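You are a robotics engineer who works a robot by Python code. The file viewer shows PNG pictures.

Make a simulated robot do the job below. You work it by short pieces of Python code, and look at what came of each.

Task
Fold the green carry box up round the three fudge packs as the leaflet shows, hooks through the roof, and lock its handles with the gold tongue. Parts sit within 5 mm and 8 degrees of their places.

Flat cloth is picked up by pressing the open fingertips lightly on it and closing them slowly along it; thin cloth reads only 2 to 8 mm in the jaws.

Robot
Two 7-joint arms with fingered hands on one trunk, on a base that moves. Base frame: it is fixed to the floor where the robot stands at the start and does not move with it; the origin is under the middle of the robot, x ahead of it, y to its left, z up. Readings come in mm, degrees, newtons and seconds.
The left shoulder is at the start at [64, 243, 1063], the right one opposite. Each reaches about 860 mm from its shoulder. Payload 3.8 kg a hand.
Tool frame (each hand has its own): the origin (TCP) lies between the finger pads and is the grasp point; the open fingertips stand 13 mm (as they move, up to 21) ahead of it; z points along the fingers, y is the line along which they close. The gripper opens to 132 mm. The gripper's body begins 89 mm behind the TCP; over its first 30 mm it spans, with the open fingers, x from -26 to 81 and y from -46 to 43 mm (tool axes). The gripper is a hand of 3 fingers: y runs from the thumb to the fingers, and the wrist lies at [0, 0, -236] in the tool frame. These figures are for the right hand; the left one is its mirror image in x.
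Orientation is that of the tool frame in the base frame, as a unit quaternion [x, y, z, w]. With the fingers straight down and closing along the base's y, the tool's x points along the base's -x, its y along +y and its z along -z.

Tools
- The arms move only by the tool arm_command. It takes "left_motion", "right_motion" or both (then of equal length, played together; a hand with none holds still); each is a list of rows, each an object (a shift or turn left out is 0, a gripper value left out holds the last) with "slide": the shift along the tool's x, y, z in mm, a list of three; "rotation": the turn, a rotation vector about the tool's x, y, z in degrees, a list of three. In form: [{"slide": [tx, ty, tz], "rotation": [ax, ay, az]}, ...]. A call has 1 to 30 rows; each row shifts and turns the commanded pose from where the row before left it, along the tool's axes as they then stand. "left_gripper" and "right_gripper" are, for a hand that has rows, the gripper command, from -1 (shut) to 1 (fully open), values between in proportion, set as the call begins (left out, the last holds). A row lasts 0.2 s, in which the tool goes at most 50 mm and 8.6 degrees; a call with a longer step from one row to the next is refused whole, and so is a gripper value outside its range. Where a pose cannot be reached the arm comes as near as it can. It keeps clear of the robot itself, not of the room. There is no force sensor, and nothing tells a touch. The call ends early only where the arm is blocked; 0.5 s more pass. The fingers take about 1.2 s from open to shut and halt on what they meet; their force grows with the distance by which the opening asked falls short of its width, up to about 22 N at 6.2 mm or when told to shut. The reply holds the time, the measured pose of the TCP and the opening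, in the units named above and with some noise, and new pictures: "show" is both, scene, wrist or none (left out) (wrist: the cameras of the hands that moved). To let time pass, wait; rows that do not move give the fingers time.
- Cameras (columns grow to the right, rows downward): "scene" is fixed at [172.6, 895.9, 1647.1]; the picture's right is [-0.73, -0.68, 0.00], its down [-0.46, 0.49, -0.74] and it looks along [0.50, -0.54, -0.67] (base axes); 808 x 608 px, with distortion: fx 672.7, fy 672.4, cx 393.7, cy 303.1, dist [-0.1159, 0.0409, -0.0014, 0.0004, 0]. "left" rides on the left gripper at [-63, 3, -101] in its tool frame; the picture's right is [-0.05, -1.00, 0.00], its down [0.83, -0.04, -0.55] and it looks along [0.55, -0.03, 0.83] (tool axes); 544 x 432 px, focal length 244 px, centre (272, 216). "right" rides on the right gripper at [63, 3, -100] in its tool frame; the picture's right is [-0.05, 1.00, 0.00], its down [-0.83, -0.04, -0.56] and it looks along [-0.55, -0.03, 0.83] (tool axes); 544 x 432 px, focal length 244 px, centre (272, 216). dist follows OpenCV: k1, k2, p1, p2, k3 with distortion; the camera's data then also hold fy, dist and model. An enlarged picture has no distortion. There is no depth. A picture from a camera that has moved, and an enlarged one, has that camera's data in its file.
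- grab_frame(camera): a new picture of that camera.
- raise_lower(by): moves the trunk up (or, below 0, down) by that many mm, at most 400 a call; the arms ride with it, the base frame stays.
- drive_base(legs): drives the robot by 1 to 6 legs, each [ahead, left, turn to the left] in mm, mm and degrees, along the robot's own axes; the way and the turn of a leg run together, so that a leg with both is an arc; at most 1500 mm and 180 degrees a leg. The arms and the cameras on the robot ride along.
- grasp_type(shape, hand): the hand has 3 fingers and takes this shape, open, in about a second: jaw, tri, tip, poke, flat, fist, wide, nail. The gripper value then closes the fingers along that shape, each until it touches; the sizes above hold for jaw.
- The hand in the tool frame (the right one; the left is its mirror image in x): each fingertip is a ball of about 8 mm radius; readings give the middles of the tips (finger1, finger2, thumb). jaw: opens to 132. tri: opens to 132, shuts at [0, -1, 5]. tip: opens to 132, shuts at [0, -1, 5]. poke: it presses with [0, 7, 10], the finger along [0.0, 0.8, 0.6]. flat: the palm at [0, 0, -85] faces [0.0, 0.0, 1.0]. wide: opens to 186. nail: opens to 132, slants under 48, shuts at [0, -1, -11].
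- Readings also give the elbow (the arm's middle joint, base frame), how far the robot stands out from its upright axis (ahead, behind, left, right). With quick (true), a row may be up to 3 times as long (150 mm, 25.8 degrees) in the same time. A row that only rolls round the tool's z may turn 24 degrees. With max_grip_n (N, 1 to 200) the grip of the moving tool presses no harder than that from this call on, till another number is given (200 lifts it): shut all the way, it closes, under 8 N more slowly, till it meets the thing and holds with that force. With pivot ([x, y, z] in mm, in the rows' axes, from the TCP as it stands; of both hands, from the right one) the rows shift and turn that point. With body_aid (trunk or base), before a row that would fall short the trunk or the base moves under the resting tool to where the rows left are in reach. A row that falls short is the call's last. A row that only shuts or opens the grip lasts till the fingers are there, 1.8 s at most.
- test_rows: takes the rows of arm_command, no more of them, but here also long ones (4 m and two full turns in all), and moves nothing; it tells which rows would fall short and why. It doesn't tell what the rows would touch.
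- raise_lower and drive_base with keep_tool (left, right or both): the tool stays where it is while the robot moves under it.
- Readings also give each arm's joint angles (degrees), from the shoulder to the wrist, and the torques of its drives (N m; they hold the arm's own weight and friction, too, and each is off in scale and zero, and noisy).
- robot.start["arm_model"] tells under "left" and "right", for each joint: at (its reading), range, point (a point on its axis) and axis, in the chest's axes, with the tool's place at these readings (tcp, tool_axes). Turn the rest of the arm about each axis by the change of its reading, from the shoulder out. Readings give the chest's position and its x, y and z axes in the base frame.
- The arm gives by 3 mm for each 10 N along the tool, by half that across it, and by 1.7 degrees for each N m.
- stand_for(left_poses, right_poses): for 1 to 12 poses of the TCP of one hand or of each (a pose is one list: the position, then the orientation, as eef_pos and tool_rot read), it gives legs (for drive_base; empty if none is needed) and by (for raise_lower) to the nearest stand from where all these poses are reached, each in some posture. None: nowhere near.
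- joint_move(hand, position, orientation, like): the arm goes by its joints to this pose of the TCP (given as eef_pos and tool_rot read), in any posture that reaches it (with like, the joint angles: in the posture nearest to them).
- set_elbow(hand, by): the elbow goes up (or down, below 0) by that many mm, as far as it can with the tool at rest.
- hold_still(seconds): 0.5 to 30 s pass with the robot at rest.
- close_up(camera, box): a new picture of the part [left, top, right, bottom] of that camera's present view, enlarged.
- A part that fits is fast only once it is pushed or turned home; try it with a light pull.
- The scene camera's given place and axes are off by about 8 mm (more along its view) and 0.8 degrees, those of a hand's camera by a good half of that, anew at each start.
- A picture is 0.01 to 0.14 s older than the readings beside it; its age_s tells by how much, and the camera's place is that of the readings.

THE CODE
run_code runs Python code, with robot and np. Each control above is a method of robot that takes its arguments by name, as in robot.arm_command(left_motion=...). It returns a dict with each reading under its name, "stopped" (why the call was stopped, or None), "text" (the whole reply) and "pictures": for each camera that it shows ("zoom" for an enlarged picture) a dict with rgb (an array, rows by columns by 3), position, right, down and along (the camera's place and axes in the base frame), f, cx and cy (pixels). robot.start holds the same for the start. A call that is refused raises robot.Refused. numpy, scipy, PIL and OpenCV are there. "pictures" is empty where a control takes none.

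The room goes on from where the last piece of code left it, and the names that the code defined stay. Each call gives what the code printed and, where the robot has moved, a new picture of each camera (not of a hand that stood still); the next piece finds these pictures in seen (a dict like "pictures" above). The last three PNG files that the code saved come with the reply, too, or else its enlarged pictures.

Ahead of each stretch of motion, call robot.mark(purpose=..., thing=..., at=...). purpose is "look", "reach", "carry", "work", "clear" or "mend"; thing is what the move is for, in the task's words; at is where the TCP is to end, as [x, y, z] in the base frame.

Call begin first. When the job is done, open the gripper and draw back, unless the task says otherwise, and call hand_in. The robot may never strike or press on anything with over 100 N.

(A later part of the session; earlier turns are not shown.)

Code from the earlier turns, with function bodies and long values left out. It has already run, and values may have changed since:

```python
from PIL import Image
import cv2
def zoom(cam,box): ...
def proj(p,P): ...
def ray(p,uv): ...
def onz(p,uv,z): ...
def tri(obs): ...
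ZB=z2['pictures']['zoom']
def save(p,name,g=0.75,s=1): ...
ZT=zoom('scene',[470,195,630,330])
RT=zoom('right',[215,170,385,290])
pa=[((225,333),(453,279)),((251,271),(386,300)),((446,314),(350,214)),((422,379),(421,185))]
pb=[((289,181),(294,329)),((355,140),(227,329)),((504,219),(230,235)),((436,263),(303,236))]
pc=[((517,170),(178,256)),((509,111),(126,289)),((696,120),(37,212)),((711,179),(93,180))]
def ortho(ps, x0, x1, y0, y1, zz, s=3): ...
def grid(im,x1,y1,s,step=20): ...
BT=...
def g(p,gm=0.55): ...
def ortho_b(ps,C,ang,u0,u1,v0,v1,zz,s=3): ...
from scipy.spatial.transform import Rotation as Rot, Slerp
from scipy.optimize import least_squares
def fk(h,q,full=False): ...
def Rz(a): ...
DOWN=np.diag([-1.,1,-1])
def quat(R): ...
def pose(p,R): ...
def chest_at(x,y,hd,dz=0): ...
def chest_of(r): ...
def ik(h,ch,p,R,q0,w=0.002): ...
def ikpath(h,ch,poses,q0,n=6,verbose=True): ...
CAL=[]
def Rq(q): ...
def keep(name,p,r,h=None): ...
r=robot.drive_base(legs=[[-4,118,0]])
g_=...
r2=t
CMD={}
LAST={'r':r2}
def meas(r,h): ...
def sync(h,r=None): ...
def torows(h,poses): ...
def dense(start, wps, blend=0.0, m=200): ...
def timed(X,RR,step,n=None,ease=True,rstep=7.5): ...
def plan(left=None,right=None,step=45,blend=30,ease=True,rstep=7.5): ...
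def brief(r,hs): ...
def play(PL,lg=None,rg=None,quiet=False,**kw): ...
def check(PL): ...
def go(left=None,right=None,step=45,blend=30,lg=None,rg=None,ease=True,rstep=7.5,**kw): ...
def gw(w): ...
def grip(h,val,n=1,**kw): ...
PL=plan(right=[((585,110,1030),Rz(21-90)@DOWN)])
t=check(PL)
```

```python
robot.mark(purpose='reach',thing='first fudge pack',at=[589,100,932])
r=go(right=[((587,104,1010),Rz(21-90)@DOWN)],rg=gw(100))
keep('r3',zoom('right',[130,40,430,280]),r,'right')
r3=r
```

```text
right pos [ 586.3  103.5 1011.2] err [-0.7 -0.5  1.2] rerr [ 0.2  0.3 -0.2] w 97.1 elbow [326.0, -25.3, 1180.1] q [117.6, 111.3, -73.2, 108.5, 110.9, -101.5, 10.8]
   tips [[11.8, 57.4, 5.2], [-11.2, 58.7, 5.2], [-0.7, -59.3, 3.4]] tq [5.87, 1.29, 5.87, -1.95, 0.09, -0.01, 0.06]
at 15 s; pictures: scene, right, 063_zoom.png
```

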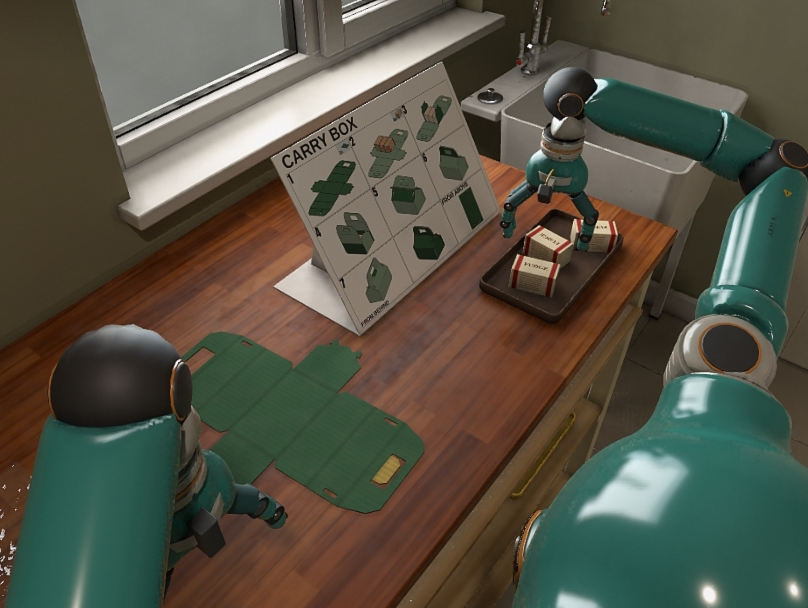

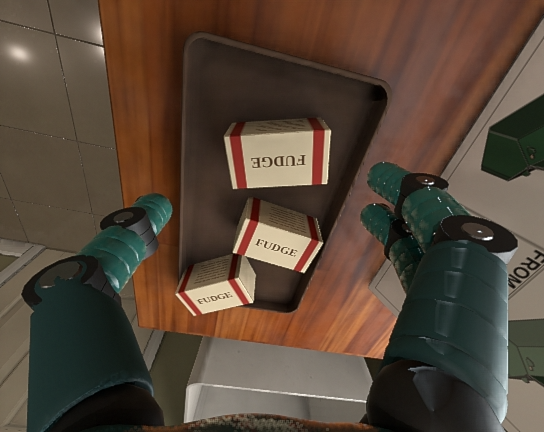

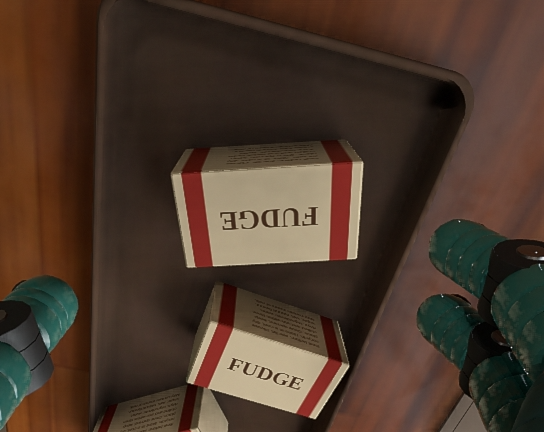

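```python
from scipy.ndimage import map_coordinates
SH0=dict(bu=42.4,bv=69,wu=51,wv=78.7,hu=153,h2u=188.2,h2v=66.7,h3u=200,h3v=52,winv=26,win1=166.5,win2=188,winf=161,s1=124.5,s2=144.3,sv1=65.8,sv2=71.2,gu=41.3,gv=128.3,g1u=23.5,g1v=139.8,g2u=28.5,g2v=141.3,g3u=26.5,g3v=151.3,g4u=21.5,g4v=155,g5u=12,g5v=146.6,g6u=2.5,g6v=152.3)
SK=list(SH0)
def segs(S):
    out=[]
    for a in (1,-1):
        for b in (1,-1):
            # (p,q,inside point)
            L=[((S['bu'],S['bv']),(S['wu'],S['wv']),(60,60)),((S['wu'],S['wv']),(S['hu'],S['wv']),(100,0)),((S['hu'],S['wv']),(S['h2u'],S['h2v']),(100,0)),((S['h2u'],S['h2v']),(S['h3u'],S['h3v']),(100,0)),((S['h3u'],S['h3v']),(S['h3u'],0),(100,0)),
               ((S['win2'],0),(S['win2'],S['winv']),(200,0)),((S['win2'],S['winv']),(S['win1'],S['winv']),(170,50)),
               ((S['s1'],S['sv1']),(S['s2'],S['sv1']),(130,0)),((S['s1'],S['sv2']),(S['s2'],S['sv2']),(130,80)),((S['s1'],S['sv1']),(S['s1'],S['sv2']),(0,68)),((S['s2'],S['sv1']),(S['s2'],S['sv2']),(200,68)),
               ((S['gu'],S['bv']+3),(S['gu'],S['gv']),(0,100)),((S['gu'],S['gv']),(S['g1u'],S['g1v']),(0,100)),((S['g2u'],S['g2v']),(S['g3u'],S['g3v']),(20,146)),((S['g3u'],S['g3v']),(S['g4u'],S['g4v']),(20,146)),((S['g4u'],S['g4v']),(S['g5u'],S['g5v']),(20,146)),((S['g5u'],S['g5v']),(S['g6u'],S['g6v']),(0,100))]
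            if a==1: L.append(((S['winf'],0),(S['winf'],S['winv']),(100,0)))
            for p,q,i in L: out.append(np.array([p,q,i],float)*[a,b])
    return np.array(out)
SG0=segs(SH0)
SAMP=[(i,t) for i,s in enumerate(SG0) for t in np.linspace(0.25,0.75,max(2,int(np.linalg.norm(s[1]-s[0])/6)))]
SI=np.array([s[0] for s in SAMP]);STt=np.array([s[1] for s in SAMP])
def bpts(S):
    G=segs(S)[SI]; P=G[:,0]+(G[:,1]-G[:,0])*STt[:,None]; T=G[:,1]-G[:,0];T/=np.linalg.norm(T,axis=1)[:,None]
    N=np.stack([-T[:,1],T[:,0]],1); N*=np.sign(((P-G[:,2])*N).sum(1))[:,None]
    return P,N
def b2w(B,P,z=0):
    P=np.atleast_2d(P); c,s=np.cos(np.radians(B[3])),np.sin(np.radians(B[3]))
    zz=P[:,2] if P.shape[1]>2 else np.full(len(P),z)
    return np.stack([B[0]+c*P[:,0]-s*P[:,1],B[1]+s*P[:,0]+c*P[:,1],B[2]+zz],1)
CORR={'scene':np.zeros(6),'left':np.zeros(6),'right':np.zeros(6)}
def cor(p,cam,c=None,off=None):
    c=CORR[cam] if c is None else c
    R=np.stack([p['right'],p['down'],p['along']],1); U,_,Vt=np.linalg.svd(R); R=U@Vt
    q=dict(p); pos=p['position']+R@c[:3]; R=R@Rot.from_rotvec(c[3:],degrees=True).as_matrix()
    if off is not None:
        Ro=Rz(off[2]); c0=np.array([150,400,0.]); pos=Ro@(pos-c0)+c0+[off[0],off[1],0]; R=Ro@R
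    q['position']=pos; q['right'],q['down'],q['along']=R.T; return q
def w_on(p,uv,z):
    x=(uv[:,0]-p['cx'])/p['f'];y=(uv[:,1]-p['cy'])/p['f']
    d=p['along']+x[:,None]*p['right']+y[:,None]*p['down']; return p['position']+d*((z-p['position'][2])/d[:,2])[:,None]
def edges(p,B,S,rng=4,mask=None):
    im=p['rgb'].astype(float); G=cv2.GaussianBlur(im[...,1],(0,0),0.7); GR=cv2.GaussianBlur(im[...,1]-im[...,0],(0,0),0.7); GB=cv2.GaussianBlur(im[...,1]-im[...,2],(0,0),0.7)
    P,N=bpts(S); ts=np.linspace(-rng,rng,41); out=[]; h,w=G.shape
    for k in range(len(P)):
        if mask is not None and not mask(P[k]): continue
        uv=proj(p,b2w(B,P[k]+ts[:,None]*N[k]))
        if uv.min()<2 or uv[:,0].max()>w-3 or uv[:,1].max()>h-3: continue
        gr=map_coordinates(GR,uv[:,::-1].T,order=1); gb=map_coordinates(GB,uv[:,::-1].T,order=1)
        lv=np.percentile(gr[:20],80)
        if lv<12 or gr.min()>-8 or np.median(gb[:10])<8: continue
        j0=np.argmax(gr[:20]>0.8*lv); th=0.2*lv
        js=[j for j in range(j0,40) if gr[j]>=th>gr[j+1]]
        if not js: continue
        j=js[0]; f=(gr[j]-th)/(gr[j]-gr[j+1]); out.append((k,*(uv[j]+(uv[j+1]-uv[j])*f)))
    return np.array(out)
def fitB(p,B,S,its=((10,),(5,),(2.5,)),mask=None):
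    B=np.array(B,float)
    for (rng,) in its:
        E=edges(p,B,S,rng,mask); P,N=bpts(S); k=E[:,0].astype(int); W=w_on(p,E[:,1:],B[2])
        def f(x):
            L=(W[:,:2]-x[:2])@Rz(x[2])[:2,:2]; return ((L-P[k])*N[k]).sum(1)
        s=least_squares(f,B[[0,1,3]],loss='soft_l1',f_scale=0.4); B[[0,1,3]]=s.x
    return B,len(E),np.median(np.abs(s.fun))
B0=np.array([688.3,565.3,901.5,9.26])
C={d['name']:d for d in CAL}
for n in ('r1','r2','l1','l2'):
    print(n,fitB(C[n]['p'],B0,SH0))
print(fitB(ZB,B0,SH0))
r3p=C['r3']['p']
for uv in [(171,172),(363,161),(357,258),(187,268)]: print(onz(r3p,uv,948))
```

```text
r1 (array([699.7, 559.2, 901.5,   9.2]), 135, np.float64(0.302315607397162))
r2 (array([700.5, 559.3, 901.5,   8.9]), 104, np.float64(0.44439788646128875))
l1 (array([690.6, 563.8, 901.5,   9. ]), 87, np.float64(0.5260517688268165))
l2 (array([690.6, 563.7, 901.5,   9. ]), 60, np.float64(0.11027343936346767))
(array([688.1, 565.6, 901.5,   9. ]), 300, np.float64(0.29000763585194667))
[550.8 107.  948. ]
[616.1 132.3 948. ]
[630.5  96.3 948. ]
[565.2  70.4 948. ]
at 15 s; pictures: none, as the robot has not moved
```

```python
EOBS=[] # (cam, pic, edges, stand)
def addE(cam,p,stand=2,mask=None,B=None):
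    pc=cor(p,cam); Bf,n,e=fitB(pc,BB if B is None else B,SH,mask=mask); E=edges(pc,Bf,SH,2.5,mask); EOBS.append((cam,p,E,stand)); return Bf,n,e
SH=dict(SH0);BB=B0.copy()
for p in BT[1:]: print(addE('scene',p,None))
for n,cam,st in (('r1','right',1),('r2','right',2),('l1','left',1),('l2','left',2)): print(addE(cam,C[n]['p'],st))
POBS=[] # (cam,pic,stand,name,uv)
for nm,P in (('a',pa),('b',pb),('c',pc)):
    for i,(u1,u2) in enumerate(P):
        POBS+= [('scene',ZT,None,nm+str(i),u1),('right',RT,0,nm+str(i),u2)]
for nm,uv in (('a3',(171,172)),('a0',(363,161)),('a1',(357,258)),('a2',(187,268)),('b2',(186,382)),('b1',(315,419)),('b0',(350,365)),('b3',(216,283))):
    POBS.append(('right',r3p,2,nm,uv))
for nm,uv in (('a2',(111,181)),('a3',(189,146)),('a0',(317,311)),('a1',(247,337)),('b0',(147,376)),('b1',(57,373))):
    POBS.append(('right',C['r1t']['p'],1,nm,uv))
POBS+=[('scene',ZT,None,'a3b',(408,462)),('right',RT,0,'a3b',(406,146)),('right',C['r1t']['p'],1,'a3b',(256,126)),('right',r3p,2,'a3b',(187,149)),
       ('scene',ZT,None,'a0b',(215,415)),('right',C['r1t']['p'],1,'a0b',(368,279)),('right',r3p,2,'a0b',(347,140))]
KOBS=[] # known points: (cam,pic,world point or tool point,uv)
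def bundle(show=True):
    global BB,SH,PTS,OFF
    names=sorted({o[3] for o in POBS}); X0=[tri([(cor(o[1],o[0]),o[4]) for o in POBS if o[3]==n])[0] for n in names]
    x0=np.r_[CORR['scene'],CORR['right'],CORR['left'],np.zeros(6),BB,[SH[k] for k in SK],np.ravel(X0)]
    def unp(x): return {'scene':x[:6],'right':x[6:12],'left':x[12:18]},{0:x[18:21],1:x[21:24],2:None,None:None},x[24:28],dict(zip(SK,x[28:28+len(SK)])),dict(zip(names,x[28+len(SK):].reshape(-1,3)))
    def f(x,parts=False):
        c,off,B,S,X=unp(x); P,N=bpts(S); res=[]
        for cam,p,E,st in EOBS:
            W=w_on(cor(p,cam,c[cam],off[st]),E[:,1:],B[2]); k=E[:,0].astype(int)
            L=(W[:,:2]-B[:2])@Rz(B[3])[:2,:2]; res.append(((L-P[k])*N[k]).sum(1)/0.8)
        pr=[]
        for cam,p,st,n,uv in POBS:
            q=cor(p,cam,c[cam],off[st]); pr.append((proj(q,X[n])[0]-uv)*np.linalg.norm(X[n]-q['position'])/q['f']/0.5)
        kr=[]
        for cam,p,Xw,uv,sg in KOBS:
            q=cor(p,cam,c[cam]); kr.append((proj(q,Xw)[0]-uv)*np.linalg.norm(Xw-q['position'])/q['f']/sg)
        pri=np.r_[c['scene']/[6,6,10,.6,.6,.6],c['right']/[3,3,5,.35,.35,.35],c['left']/[3,3,5,.35,.35,.35],off[0]/[3,3,.3],off[1]/[1.5,1.5,.15],(x[28:28+len(SK)]-[SH0[k] for k in SK])/4]
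        if parts: return res,pr,kr
        return np.r_[np.concatenate(res),np.ravel(pr),np.ravel(kr),pri]
    s=least_squares(f,x0,loss='soft_l1',f_scale=1.5,max_nfev=25)
    c,OFF,BB,SH,PTS=unp(s.x); CORR.update(c); sd=np.sqrt(np.diag(np.linalg.pinv(s.jac.T@s.jac)))
    if show:
        for k in c: print(k,np.round(c[k],2).tolist())
        print('sd',np.round(sd[:18],2).tolist())
        print('off',OFF,'B',np.round(BB,2).tolist(),'sd',sd[24:28]); res,pr,kr=f(s.x,True)
        print('edge rms',[round(float(np.median(np.abs(r_)))*0.8,2) for r_ in res],'pts',np.round(np.linalg.norm(pr,axis=1)*0.5,1),'k',np.round(kr,1).tolist())
        print({k:round(float(v),1) for k,v in SH.items()})
bundle()
for nm in 'abc':
    X=np.array([PTS[nm+str(i)] for i in range(4)]); d=X[0]-X[3]+X[1]-X[2]; print(nm,X.mean(0),np.degrees(np.arctan2(d[1],d[0])),[round(np.linalg.norm(X[i]-X[(i+1)%4]),1) for i in range(4)])
print(PTS['a3b'],PTS['a0b'])
```

```text
(array([687.9, 565.2, 901.5,   9.1]), 107, np.float64(0.16379757015394603))
(array([688.3, 565.8, 901.5,   9. ]), 80, np.float64(0.1012148628346381))
(array([687.8, 565.2, 901.5,   9. ]), 74, np.float64(0.16221558570324202))
(array([688. , 565.8, 901.5,   9. ]), 59, np.float64(0.08217080136398636))
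(array([688. , 565.6, 901.5,   9. ]), 76, np.float64(0.12224144783682256))
(array([699.6, 559.2, 901.5,   9.2]), 134, np.float64(0.32148708213170785))
(array([700.4, 559.3, 901.5,   8.9]), 103, np.float64(0.4680470993551893))
(array([690.6, 563.8, 901.5,   9. ]), 87, np.float64(0.523144640380347))
(array([690.6, 563.6, 901.5,   9. ]), 60, np.float64(0.1093836002123254))
scene [1.81, -8.93, 10.27, -0.3, -0.35, 0.23]
right [2.26, -0.91, -2.52, 0.4, -0.09, 0.12]
left [2.82, -2.57, -1.1, 0.55, 0.09, -0.45]
sd [2.31, 2.58, 3.19, 0.06, 0.15, 0.12, 1.04, 1.88, 2.6, 0.09, 0.11, 0.14, 1.93, 2.45, 2.98, 0.27, 0.23, 0.21]
off {0: array([ 0.1,  0.1, -0. ]), 1: array([ 1.1, -0.1, -0.1]), 2: None, None: None} B [699.93, 560.43, 896.06, 8.98] sd [1.7 1.4 3.4 0.2]
edge rms [0.07, 0.05, 0.06, 0.07, 0.05, 0.1, 0.15, 0.14, 0.21] pts [ 0.4  0.3  0.4  0.1  0.3  2.1  0.7  0.3  0.4  0.4  1.4  0.3  0.7  0.2  1.8  0.5  0.1  0.1  0.1  0.1  0.3  0.4  0.9  1.9  0.2  0.4  0.1  0.5  0.6
  0.2  0.3 17.3  0.7  0.7  0.8  0.3  0.1  2.   0.7  0.6  0.2  1.   0.8  0.5  0.2] k []
{'bu': 42.8, 'bv': 68.6, 'wu': 51.1, 'wv': 78.5, 'hu': 153.7, 'h2u': 188.9, 'h2v': 66.4, 'h3u': 201.1, 'h3v': 52.2, 'winv': 26.3, 'win1': 166.5, 'win2': 189.2, 'winf': 161.3, 's1': 125.2, 's2': 145.2, 'sv1': 65.7, 'sv2': 71.6, 'gu': 41.4, 'gv': 128.0, 'g1u': 23.4, 'g1v': 139.7, 'g2u': 28.4, 'g2v': 141.3, 'g3u': 26.5, 'g3v': 151.3, 'g4u': 21.5, 'g4v': 154.7, 'g5u': 12.0, 'g5v': 146.3, 'g6u': 2.2, 'g6v': 151.8}
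a [592.7 103.  942.2] 20.748650513364055 [np.float64(40.3), np.float64(73.2), np.float64(40.2), np.float64(73.1)]
b [618.5  24.3 941.3] -3.1607838082898825 [np.float64(41.1), np.float64(72.9), np.float64(41.7), np.float64(70.4)]
c [575.9 -62.2 942.7] 35.523451195816904 [np.float64(39.8), np.float64(73.5), np.float64(42.0), np.float64(73.1)]
[551.  109.3 902.8] [619.9 134.6 902.2]
at 15 s; pictures: none, as the robot has not moved
```

```python
def tipsW(r,h):
    p,R=meas(r,h); return p+np.array(r[h+'_fingertips'])@R.T
def circ(q,c,rad,n=60):
    d=c-q['position']; D=np.linalg.norm(d); d/=D; a=np.cross(d,[0.3,0.5,0.8]);a/=np.linalg.norm(a);b=np.cross(d,a)
    t=np.linspace(0,2*np.pi,n); k=np.sqrt(1-(rad/D)**2)
    return proj(q,c-d*rad*rad/D+rad*k*(np.outer(np.cos(t),a)+np.outer(np.sin(t),b)))
def draw(im,uv,col=(255,255,0),s=1,closed=False,th=1):
    cv2.polylines(im,[np.round(((uv+0.5)*s-0.5)*16).astype(np.int32)],closed,col,th,cv2.LINE_AA,4)
def zat(cam,X,half,r=None):
    p=cor(robot.grab_frame(camera=cam)['pictures'][cam],cam); uv=proj(p,X)[0]; k=0.752 if cam=='scene' else 0.794
    h,w=p['rgb'].shape[:2]; cx=np.clip(uv[0],half,w-half); cy=np.clip(uv[1],half*k,h-half*k)
    return zoom(cam,[int(round(v)) for v in (cx-half,cy-half*k,cx+half,cy+half*k)])
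T=tipsW(r3,'right'); ims=[]
FT=[]
for X in (T[:2].mean(0),T[2]):
    p=zat('right',X,48); im=g(p).copy(); FT.append(p)
    for t in T: draw(im,circ(cor(p,'right'),t,8)); draw(im,circ(p,t,8),(255,0,0))
    ims.append(im[:430])
TL=tipsW(r3,'left')
for X in (TL[:2].mean(0),TL[2]):
    p=zat('left',X,48); im=g(p).copy(); FT.append(p)
    for t in TL: draw(im,circ(cor(p,'left'),t,8)); draw(im,circ(p,t,8),(255,0,0))
    ims.append(im[:430])
Image.fromarray(np.vstack([np.hstack(ims[:2]),np.hstack(ims[2:])])).save('a.png')
p=zat('scene',T.mean(0)+[0,0,40],70); S3=p; im=cv2.resize(g(p),None,fx=2,fy=2,interpolation=cv2.INTER_CUBIC)
for t in T: draw(im,circ(cor(p,'scene'),t,8),s=2); draw(im,circ(p,t,8),(255,0,0),s=2)
Image.fromarray(im).save('b.png')
p=C['s2']['p']; im=cv2.resize(g(p),None,fx=2,fy=2,interpolation=cv2.INTER_CUBIC)
for t in tipsW(r2,'right'): draw(im,circ(cor(p,'scene'),t,8),s=2); draw(im,circ(p,t,8),(255,0,0),s=2)
Image.fromarray(im).save('c.png')
```

```text
at 15 s; pictures: a.png, b.png, c.png
```

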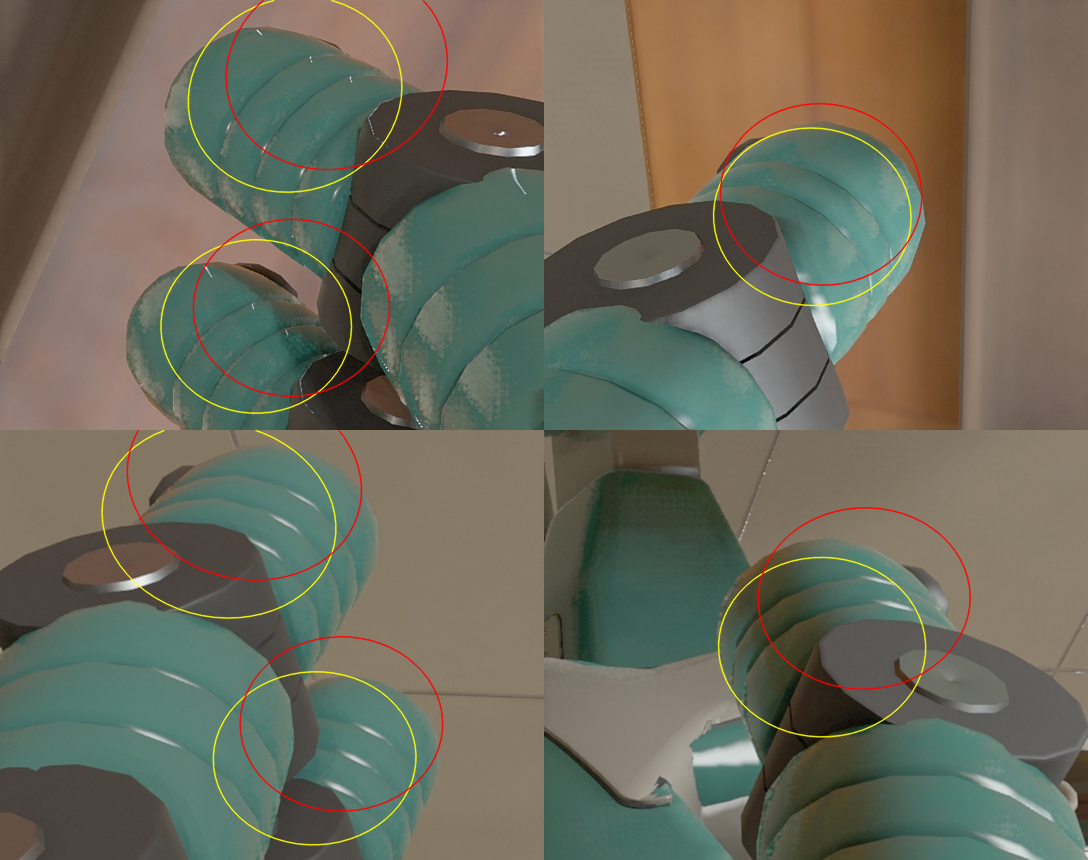

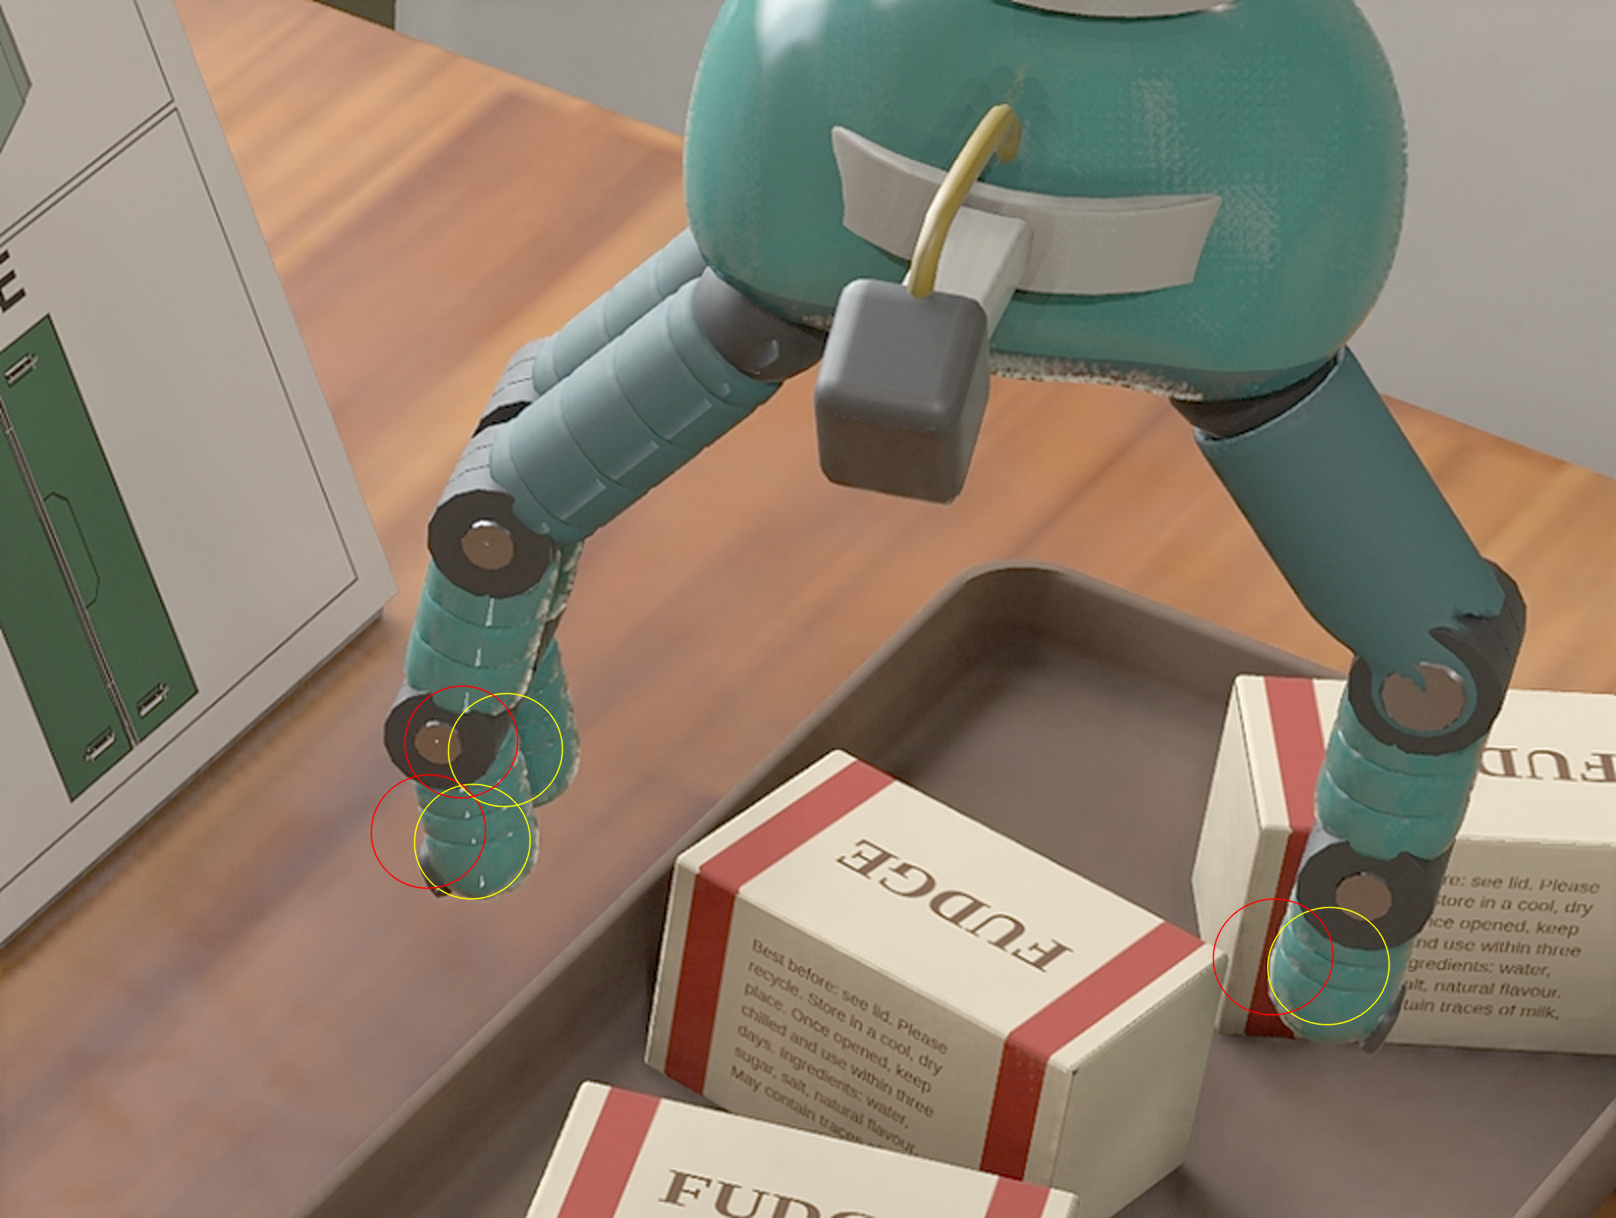

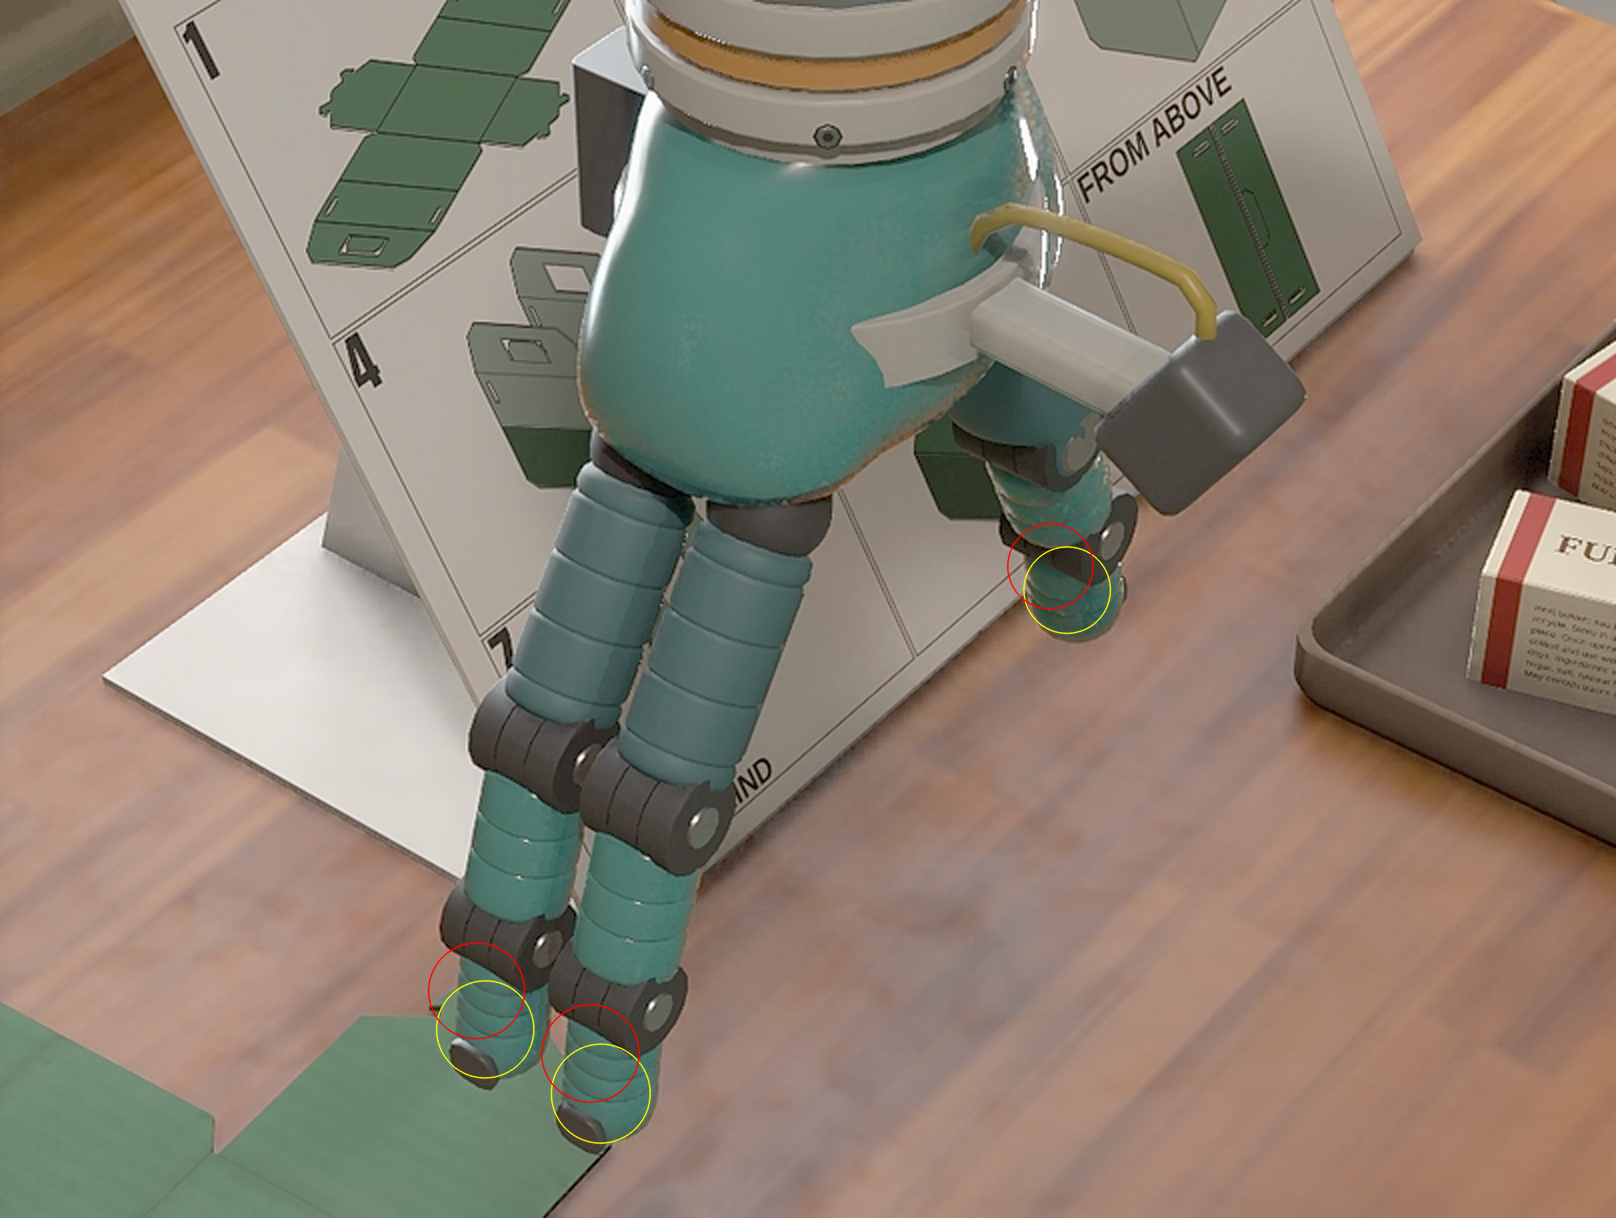

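```python
T2=tipsW(r2,'right')
for X,uv in zip(T,[(482,840),(523,750),(1338,980)]): KOBS.append(('scene',S3,X,np.array(uv)/2-0.25,0.7))
for X,uv in zip(T2,[(608,1095),(497,1030),(1078,598)]): KOBS.append(('scene',C['s2']['p'],X,np.array(uv)/2-0.25,0.7))
for p,X,uv in zip([FT[0],FT[0],FT[1]],T,[(265,118),(216,345),(284,209)]): KOBS.append(('right',p,X,np.array(uv),0.6))
for p,X,uv in zip([FT[2],FT[2],FT[3]],TL,[(266,108),(341,334),(277,199)]): KOBS.append(('left',p,X,np.array(uv),0.6))
POBS=[o for o in POBS if not (o[3]=='b3' and o[1] is r3p)]
bundle()
def packs():
    global PK; PK={}
    for nm in 'abc':
        X=np.array([PTS[nm+str(i)] for i in range(4)]); d=X[0]-X[3]+X[1]-X[2]; PK[nm]=(X.mean(0),np.degrees(np.arctan2(d[1],d[0]))); print(nm,PK[nm],[round(np.linalg.norm(X[i]-X[(i+1)%4]),1) for i in range(4)])
packs();print(PTS['a3b'],PTS['a0b'])
print('rim',tri([(cor(ZT,'scene'),(83,385)),(cor(r3p,'right'),(464,78))]))
```

```text
scene [1.73, -9.69, 7.7, -0.33, -0.44, 0.1]
right [3.84, -0.97, -3.74, 0.31, -0.05, -0.04]
left [1.01, -3.66, -3.23, 0.15, 0.13, -0.51]
sd [1.04, 0.78, 1.15, 0.05, 0.06, 0.06, 0.42, 0.49, 0.56, 0.07, 0.06, 0.06, 0.54, 0.68, 0.6, 0.17, 0.12, 0.1]
off {0: array([ 1.5, -1.5, -0. ]), 1: array([ 1.6, -0.3, -0.1]), 2: None, None: None} B [700.03, 562.37, 896.96, 9.15] sd [0.7 0.4 0.9 0.1]
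edge rms [0.06, 0.06, 0.07, 0.06, 0.04, 0.13, 0.16, 0.21, 0.29] pts [0.3 0.2 0.4 0.2 0.2 2.2 0.9 0.4 0.4 0.4 1.4 0.3 0.7 0.2 0.8 1.  0.1 0.1 0.1 0.1 0.3 0.3 0.9 1.9 0.2 0.5 0.1 0.5 0.6 0.2 0.3 0.8 0.8 0.7 0.3 0.1 2.
 0.7 0.5 0.3 0.9 0.9 0.5 0.2] k [[0.3, 1.5], [-1.3, 1.2], [-0.1, -1.4], [-0.2, -0.2], [-1.2, -0.1], [-1.4, -1.3], [0.0, -3.1], [2.2, -3.1], [-4.3, 0.8], [-1.1, -1.9], [1.5, -1.0], [0.4, 3.6]]
{'bu': 42.8, 'bv': 68.6, 'wu': 51.2, 'wv': 78.6, 'hu': 153.9, 'h2u': 189.1, 'h2v': 66.5, 'h3u': 201.4, 'h3v': 52.3, 'winv': 26.4, 'win1': 166.5, 'win2': 189.4, 'winf': 161.5, 's1': 125.3, 's2': 145.4, 'sv1': 65.8, 'sv2': 71.6, 'gu': 41.5, 'gv': 128.2, 'g1u': 23.5, 'g1v': 139.8, 'g2u': 28.5, 'g2v': 141.3, 'g3u': 26.5, 'g3v': 151.6, 'g4u': 21.6, 'g4v': 154.9, 'g5u': 12.0, 'g5v': 146.5, 'g6u': 2.3, 'g6v': 152.0}
a (array([594.1, 103.7, 942.7]), np.float64(20.907016366999525)) [np.float64(40.4), np.float64(73.4), np.float64(40.3), np.float64(73.3)]
b (array([620.2,  24.7, 942.2]), np.float64(-2.780140554810576)) [np.float64(41.2), np.float64(73.1), np.float64(41.3), np.float64(70.3)]
c (array([577.8, -61.9, 943.4]), np.float64(35.66501033894583)) [np.float64(39.9), np.float64(73.7), np.float64(42.1), np.float64(73.2)]
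[552.4 109.9 903.3] [621.3 135.5 902.9]
rim (array([653.4, 173.4, 920.7]), [np.float64(2.3), np.float64(2.3)])
at 15 s; pictures: none, as the robot has not moved
```

```python
zr=zoom('right',[150,20,430,330])
im=ortho([cor(zr,'right')],500,720,-140,200,920,3); im=grid(im,720,200,3)
for nm in 'abc':
    c,a=PK[nm]; R=Rz(a)
    for q in [(54,12),(54,-12),(-54,0)]:
        w=c+R@[q[0],q[1],0]; cv2.circle(im,(int((200-w[1])*3),int((720-w[0])*3)),24,(255,0,0),1)
    cs_=np.array([c+R@[x,y,0] for x,y in [(37,20),(37,-20),(-37,-20),(-37,20)]]); draw(im,np.stack([(200-cs_[:,1])*3,(720-cs_[:,0])*3],1),closed=True)
Image.fromarray(im).save('a.png')
```

```text
at 15 s; pictures: a.png
```

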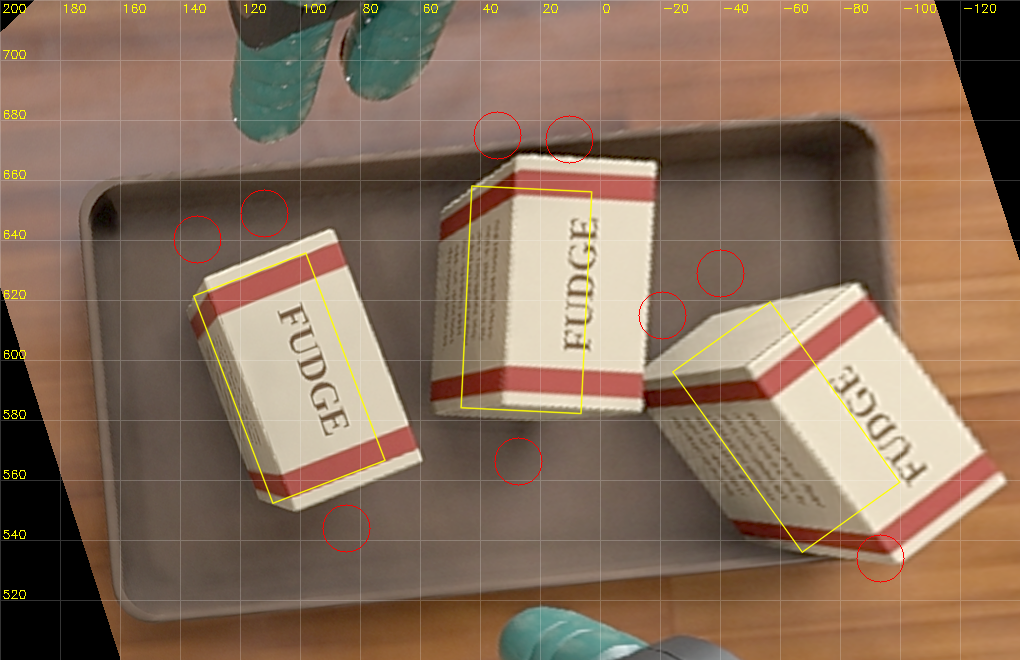

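```python
c,a=PK['a']; Ra=Rz(a-90)@DOWN
robot.mark(purpose='reach',thing='first fudge pack',at=[c[0],c[1],934])
r=go(right=[((c[0],c[1],975),Ra),((c[0]+0.5,c[1],933.5),Ra)],step=25,blend=15)
r=grip('right',-1,max_grip_n=10)
p=zoom('right',[130,80,430,320]); rg=r
```

```text
right pos [594.9 103.2 932.2] err [ 0.3 -0.5 -1.3] rerr [0.1 0.2 0. ] w 97.1 elbow [325.9, -28.9, 1172.2] q [108.9, 111.5, -78.3, 112.6, 106.5, -87.8, 10.2]
   tips [[11.8, 57.4, 5.2], [-11.2, 58.7, 5.2], [-0.7, -59.3, 3.4]] tq [6.1, 3.74, 5.76, -2.14, 0.09, 0.16, -0.03]
right pos [595.  103.  932.5] err [ 0.4 -0.7 -1. ] rerr [0.1 0.2 0. ] w 68.8 elbow [325.9, -28.9, 1172.2] q [108.9, 111.6, -78.3, 112.5, 106.5, -87.8, 10.1]
   tips [[11.8, 39.5, 5.4], [-12.5, 40.0, 4.9], [0.0, -45.5, 4.3]] tq [6.23, 3.35, 5.65, -1.81, 0.17, 0.16, 0.03]
at 18 s; pictures: scene, right, 078_zoom.png
```

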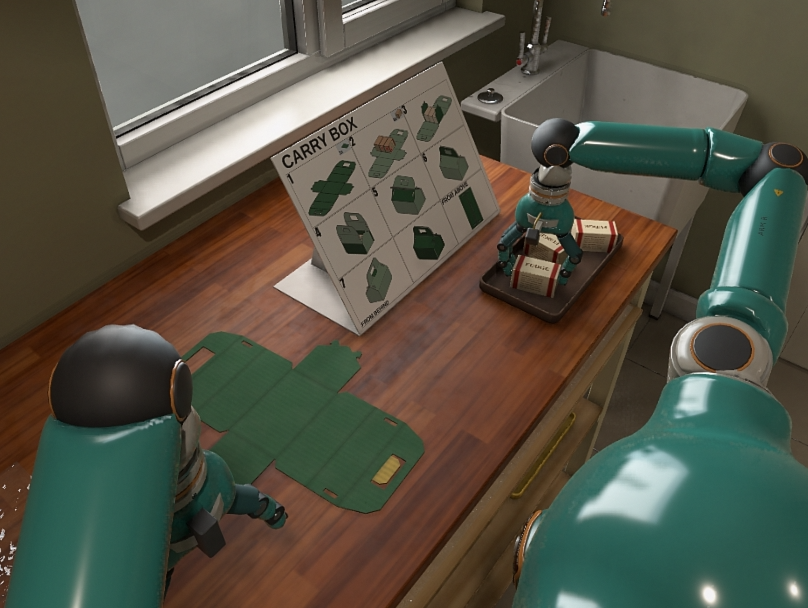

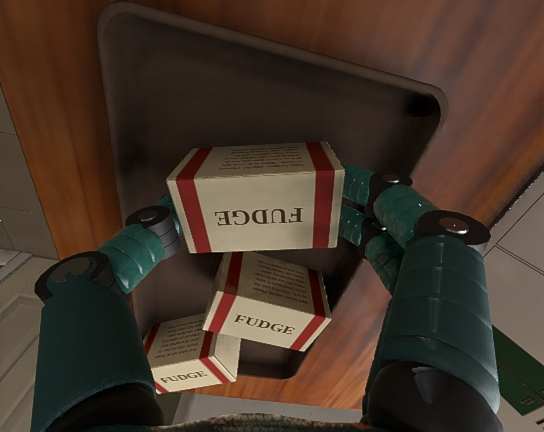

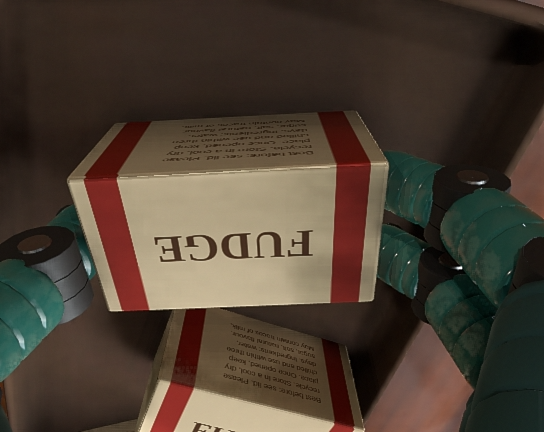

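```python
def bw(u,v,z): return b2w(BB,[[u,v,z]])[0]
Rb=Rz(BB[3]-90)@DOWN
tgt=bw(2.8,42.5,0)
PL=plan(right=[((595,104,985),Ra),((630,380,1000),Rz(13-90)@DOWN),((tgt[0],tgt[1]-5,975),Rb),((tgt[0],tgt[1],950),Rb)],blend=30)
t=check(PL)
if 'every row' in t:
    robot.mark(purpose='carry',thing='first fudge pack',at=[tgt[0],tgt[1],927])
    r=play(PL); r4=r
    keep('r4',zoom('right',[0,0,544,432]),r,'right'); keep('r4p',zoom('right',[130,80,430,320]),r,'right'); keep('s4',zoom('scene',[215,300,375,470]),r)
```

```text
15 rows: every row is in reach
right fingertips at the last pose, as now bent (base frame): [[733.0, 622.0, 946.0], [737.0, 598.0, 946.0], [650.0, 596.0, 947.0]]
right pos [693.3 604.9 950.4] err [-2.7  0.1  0.4] rerr [-0.1 -0.1 -0.2] w 1.0 elbow [555.7, 339.5, 1166.2] q [130.6, 27.2, -82.3, 62.8, 105.7, -92.0, 59.7]
   tips [[12.5, 6.6, 4.9], [-12.0, 6.0, 4.5], [0.0, -11.2, 3.9]] tq [16.5, 4.99, 5.5, -1.76, 0.03, 0.21, 0.09]
at 22 s; pictures: scene, right, 082_zoom.png, 083_zoom.png, 084_zoom.png
```

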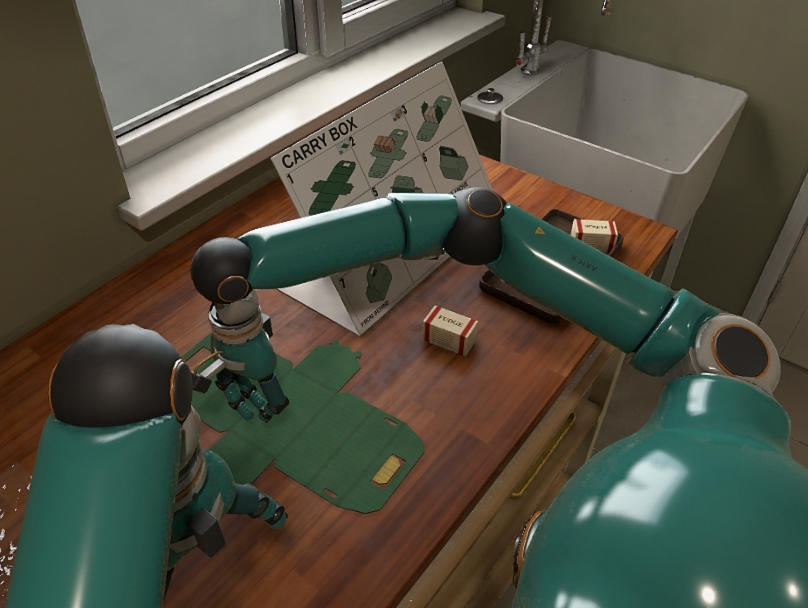

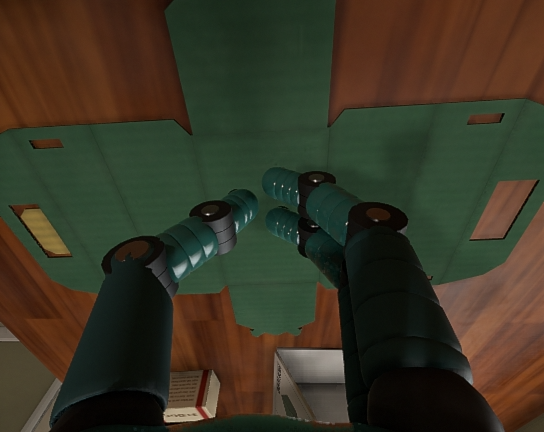

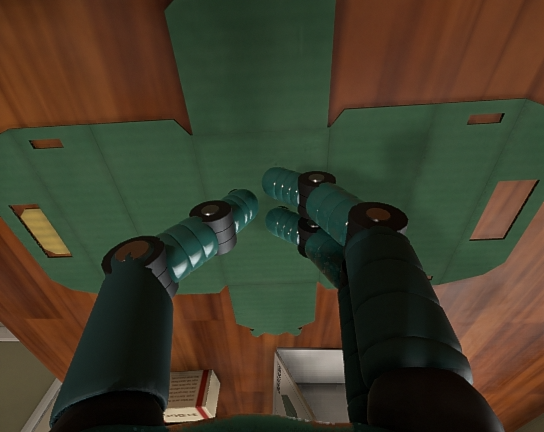

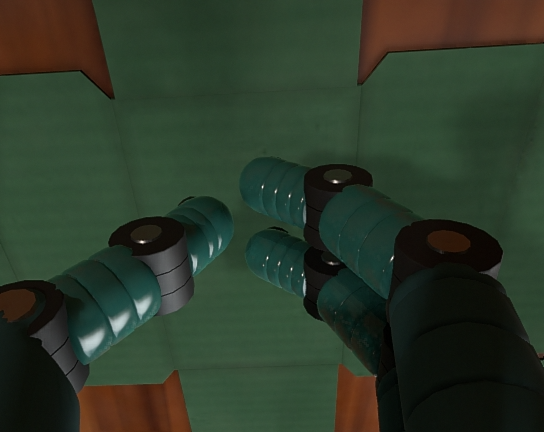

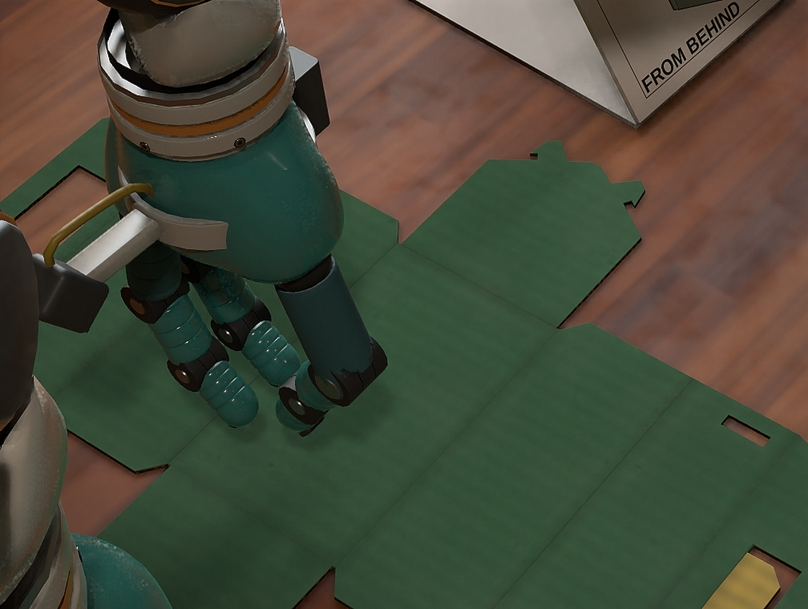

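```python
C={d['name']:d for d in CAL}
def fitpack(obs,x0,dims=(72.5,40,40),free=None):
    # obs: (corrected pic, (sx,sy,sz), uv)
    def f(x):
        R=Rz(x[3])@Rot.from_rotvec([x[4],x[5],0],degrees=True).as_matrix(); res=[]
        for q,s,uv in obs:
            X=x[:3]+R@(np.array(s)*dims/2); res+=list((proj(q,X)[0]-uv)*np.linalg.norm(X-q['position'])/q['f'])
        return np.r_[res,x[4:6]*(free or 1.0)]
    s=least_squares(f,np.r_[x0,0,0]); return s.x,np.round(s.fun[:-2],1)
q=cor(p,'right')
print(fitpack([(q,(-1,1,1),(68,181)),(q,(1,1,1),(387,153)),(q,(1,-1,1),(375,300)),(q,(-1,-1,1),(108,311)),(q,(1,1,-1),(355,110)),(q,(-1,1,-1),(114,123))],[594,103,923,21]))
print(addE('right',C['r4']['p'],2,mask=lambda P:P[1]>-20 or abs(P[0])>120 and P[0]<0))
bundle()
zs=zoom('scene',[405,290,495,365]); save(zs,'a.png')
zr=zoom('right',[140,345,250,432]); save(zr,'b.png')
print(Rot.from_quat(rg['right_tool_rot']).as_euler('zyx',degrees=True), rg['text'])
```

```text
(array([590.6, 104.7, 922.9,  21.9,  -0.5,   0.1]), array([-0.6, -0.6,  0.2,  1.3, -0.2, -0.4,  0.5,  0.2, -0.1, -0.7,  0.1,  0.3]))
(array([698.4, 562.3, 897. ,   9.1]), 115, np.float64(0.19055709805263632))
scene [2.64, -9.87, 8.14, -0.34, -0.5, 0.09]
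right [4.41, -1.28, -3.79, 0.27, -0.03, -0.09]
left [0.83, -3.7, -3.23, 0.06, 0.18, -0.49]
sd [1.0, 0.77, 0.83, 0.05, 0.06, 0.04, 0.37, 0.42, 0.49, 0.05, 0.06, 0.04, 0.54, 0.72, 0.6, 0.15, 0.11, 0.08]
off {0: array([ 1.8, -2. , -0.1]), 1: array([ 1.6, -0.1, -0.1]), 2: None, None: None} B [699.34, 562.95, 897.93, 9.19] sd [0.3 0.2 0.5 0. ]
edge rms [0.07, 0.06, 0.08, 0.07, 0.04, 0.13, 0.18, 0.23, 0.31, 0.09] pts [0.1 0.3 0.2 0.2 0.2 2.1 1.  0.4 0.4 0.4 1.6 0.3 0.7 0.2 0.8 1.  0.1 0.1 0.  0.  0.3 0.4 0.9 1.8 0.2 0.4 0.1 0.5 0.6 0.3 0.4 1.  0.9 0.6 0.3 0.2 2.
 0.8 0.5 0.5 0.9 1.  0.5 0.2] k [[0.9, 1.2], [-0.7, 0.9], [0.7, -1.6], [-0.5, -0.2], [-1.5, -0.1], [-1.5, -1.4], [-1.1, -2.6], [1.1, -2.7], [-5.4, 1.1], [-1.1, -2.1], [1.6, -1.2], [0.5, 3.3]]
{'bu': 42.9, 'bv': 68.6, 'wu': 51.1, 'wv': 78.4, 'hu': 153.8, 'h2u': 189.0, 'h2v': 66.3, 'h3u': 201.1, 'h3v': 52.1, 'winv': 26.3, 'win1': 166.5, 'win2': 189.1, 'winf': 161.3, 's1': 125.2, 's2': 145.2, 'sv1': 65.6, 'sv2': 71.5, 'gu': 41.4, 'gv': 127.9, 'g1u': 23.4, 'g1v': 139.6, 'g2u': 28.4, 'g2v': 141.3, 'g3u': 26.4, 'g3v': 151.3, 'g4u': 21.5, 'g4v': 154.6, 'g5u': 12.0, 'g5v': 146.2, 'g6u': 2.2, 'g6v': 151.7}
[-110.9   -0.2 -179.9] time_s: 18.1
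left_eef_pos: [449.4, 817.5, 1135.0]
left_tool_rot: [-0.044, 0.999, -0.001, 0.0]
left_gripper_width: 132.1
left_shape: jaw
left_fingertips: [[-12.1, 74.3, 4.8], [11.9, 73.2, 5.0], [0.0, -74.8, 3.7]]
left_joint angles: [15.6, 125.4, 52.3, 109.1, 136.3, -108.3, 141.2]
left_joint torques: [5.03, 7.9, 4.57, -3.1, -0.04, 0.01, -0.03]
left_elbow: [244.1, 1003.5, 1255.1]
right_eef_pos: [595.0, 103.0, 932.5]
right_tool_rot: [0.567, 0.824, 0.0, -0.002]
right_gripper_width: 68.8
right_shape: jaw
right_fingertips: [[11.8, 39.5, 5.4], [-12.5, 40.0, 4.9], [0.0, -45.5, 4.3]]
right_joint angles: [108.9, 111.6, -78.3, 112.5, 106.5, -87.8, 10.1]
right_joint torques: [6.23, 3.35, 5.65, -1.81, 0.17, 0.16, 0.03]
right_elbow: [325.9, -28.9, 1172.2]
right joints allow a turn about the tool's z of: [160.0, -180.0]
trunk travel left (down, up): [-375.0, 107.0]
robot x, y, heading: [146.3, 499.2, 4.8]
stands out: [487.0, 280.0, 568.0, 615.0]
chest position: [185.1, 504.5, 1076.4]
chest axes: [[0.8913, 0.0765, -0.4469], [-0.0855, 0.9963, 0.0], [0.4453, 0.0382, 0.8946]]
at 22 s; pictures: a.png, b.png
```

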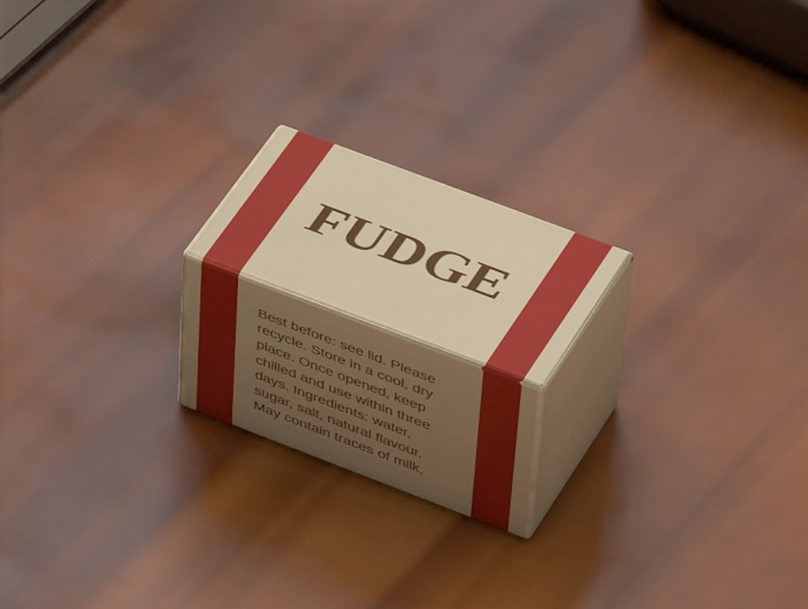

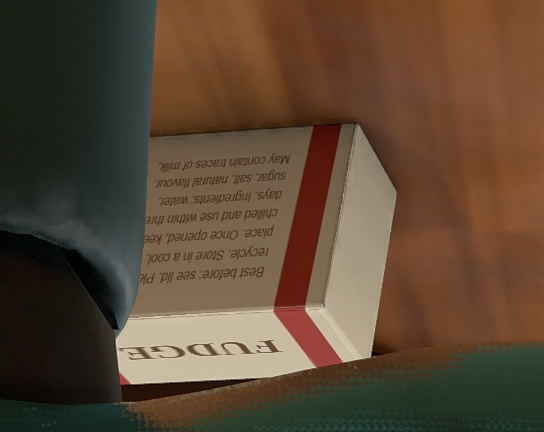

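```python
qs=cor(zs,'scene');qr=cor(zr,'right')
x,res=fitpack([(qs,(1,1,1),(183,253)),(qs,(1,-1,1),(281,124)),(qs,(-1,-1,1),(635,253)),(qs,(-1,1,1),(539,388)),(qs,(-1,1,-1),(527,540)),(qs,(1,1,-1),(179,404)),(qs,(-1,-1,-1),(617,407)),
   (qr,(1,1,-1),(357,123)),(qr,(1,-1,-1),(397,191)),(qr,(1,1,1),(325,306))],[620,290,916,10])
print(x,res)
A1=x.copy()
Ra=Rz(x[3]-90)@DOWN; c=x[:3]+Rz(x[3])@[2.0,0,0]
PL=plan(right=[((680,560,985),Rb),((c[0]+3,c[1]+30,990),Ra),((c[0],c[1],965),Ra),((c[0],c[1],920),Ra)],blend=20,step=40)
t=check(PL)
```

```text
[619.7 294.7 916.7  13.3   0.1  -0.4] [ 0.8 -0.8  0.7 -0.3 -1.1  0.1 -0.2 -0.2 -0.9 -0.8  0.3 -1.2 -1.  -0.9 -0.1 -0.8 -1.1 -0.6 -1.2 -1. ]
11 rows: every row is in reach
right fingertips at the last pose, as now bent (base frame): [[624.0, 307.0, 915.0], [630.0, 284.0, 915.0], [609.0, 291.0, 916.0]]
at 22 s; pictures: scene
```

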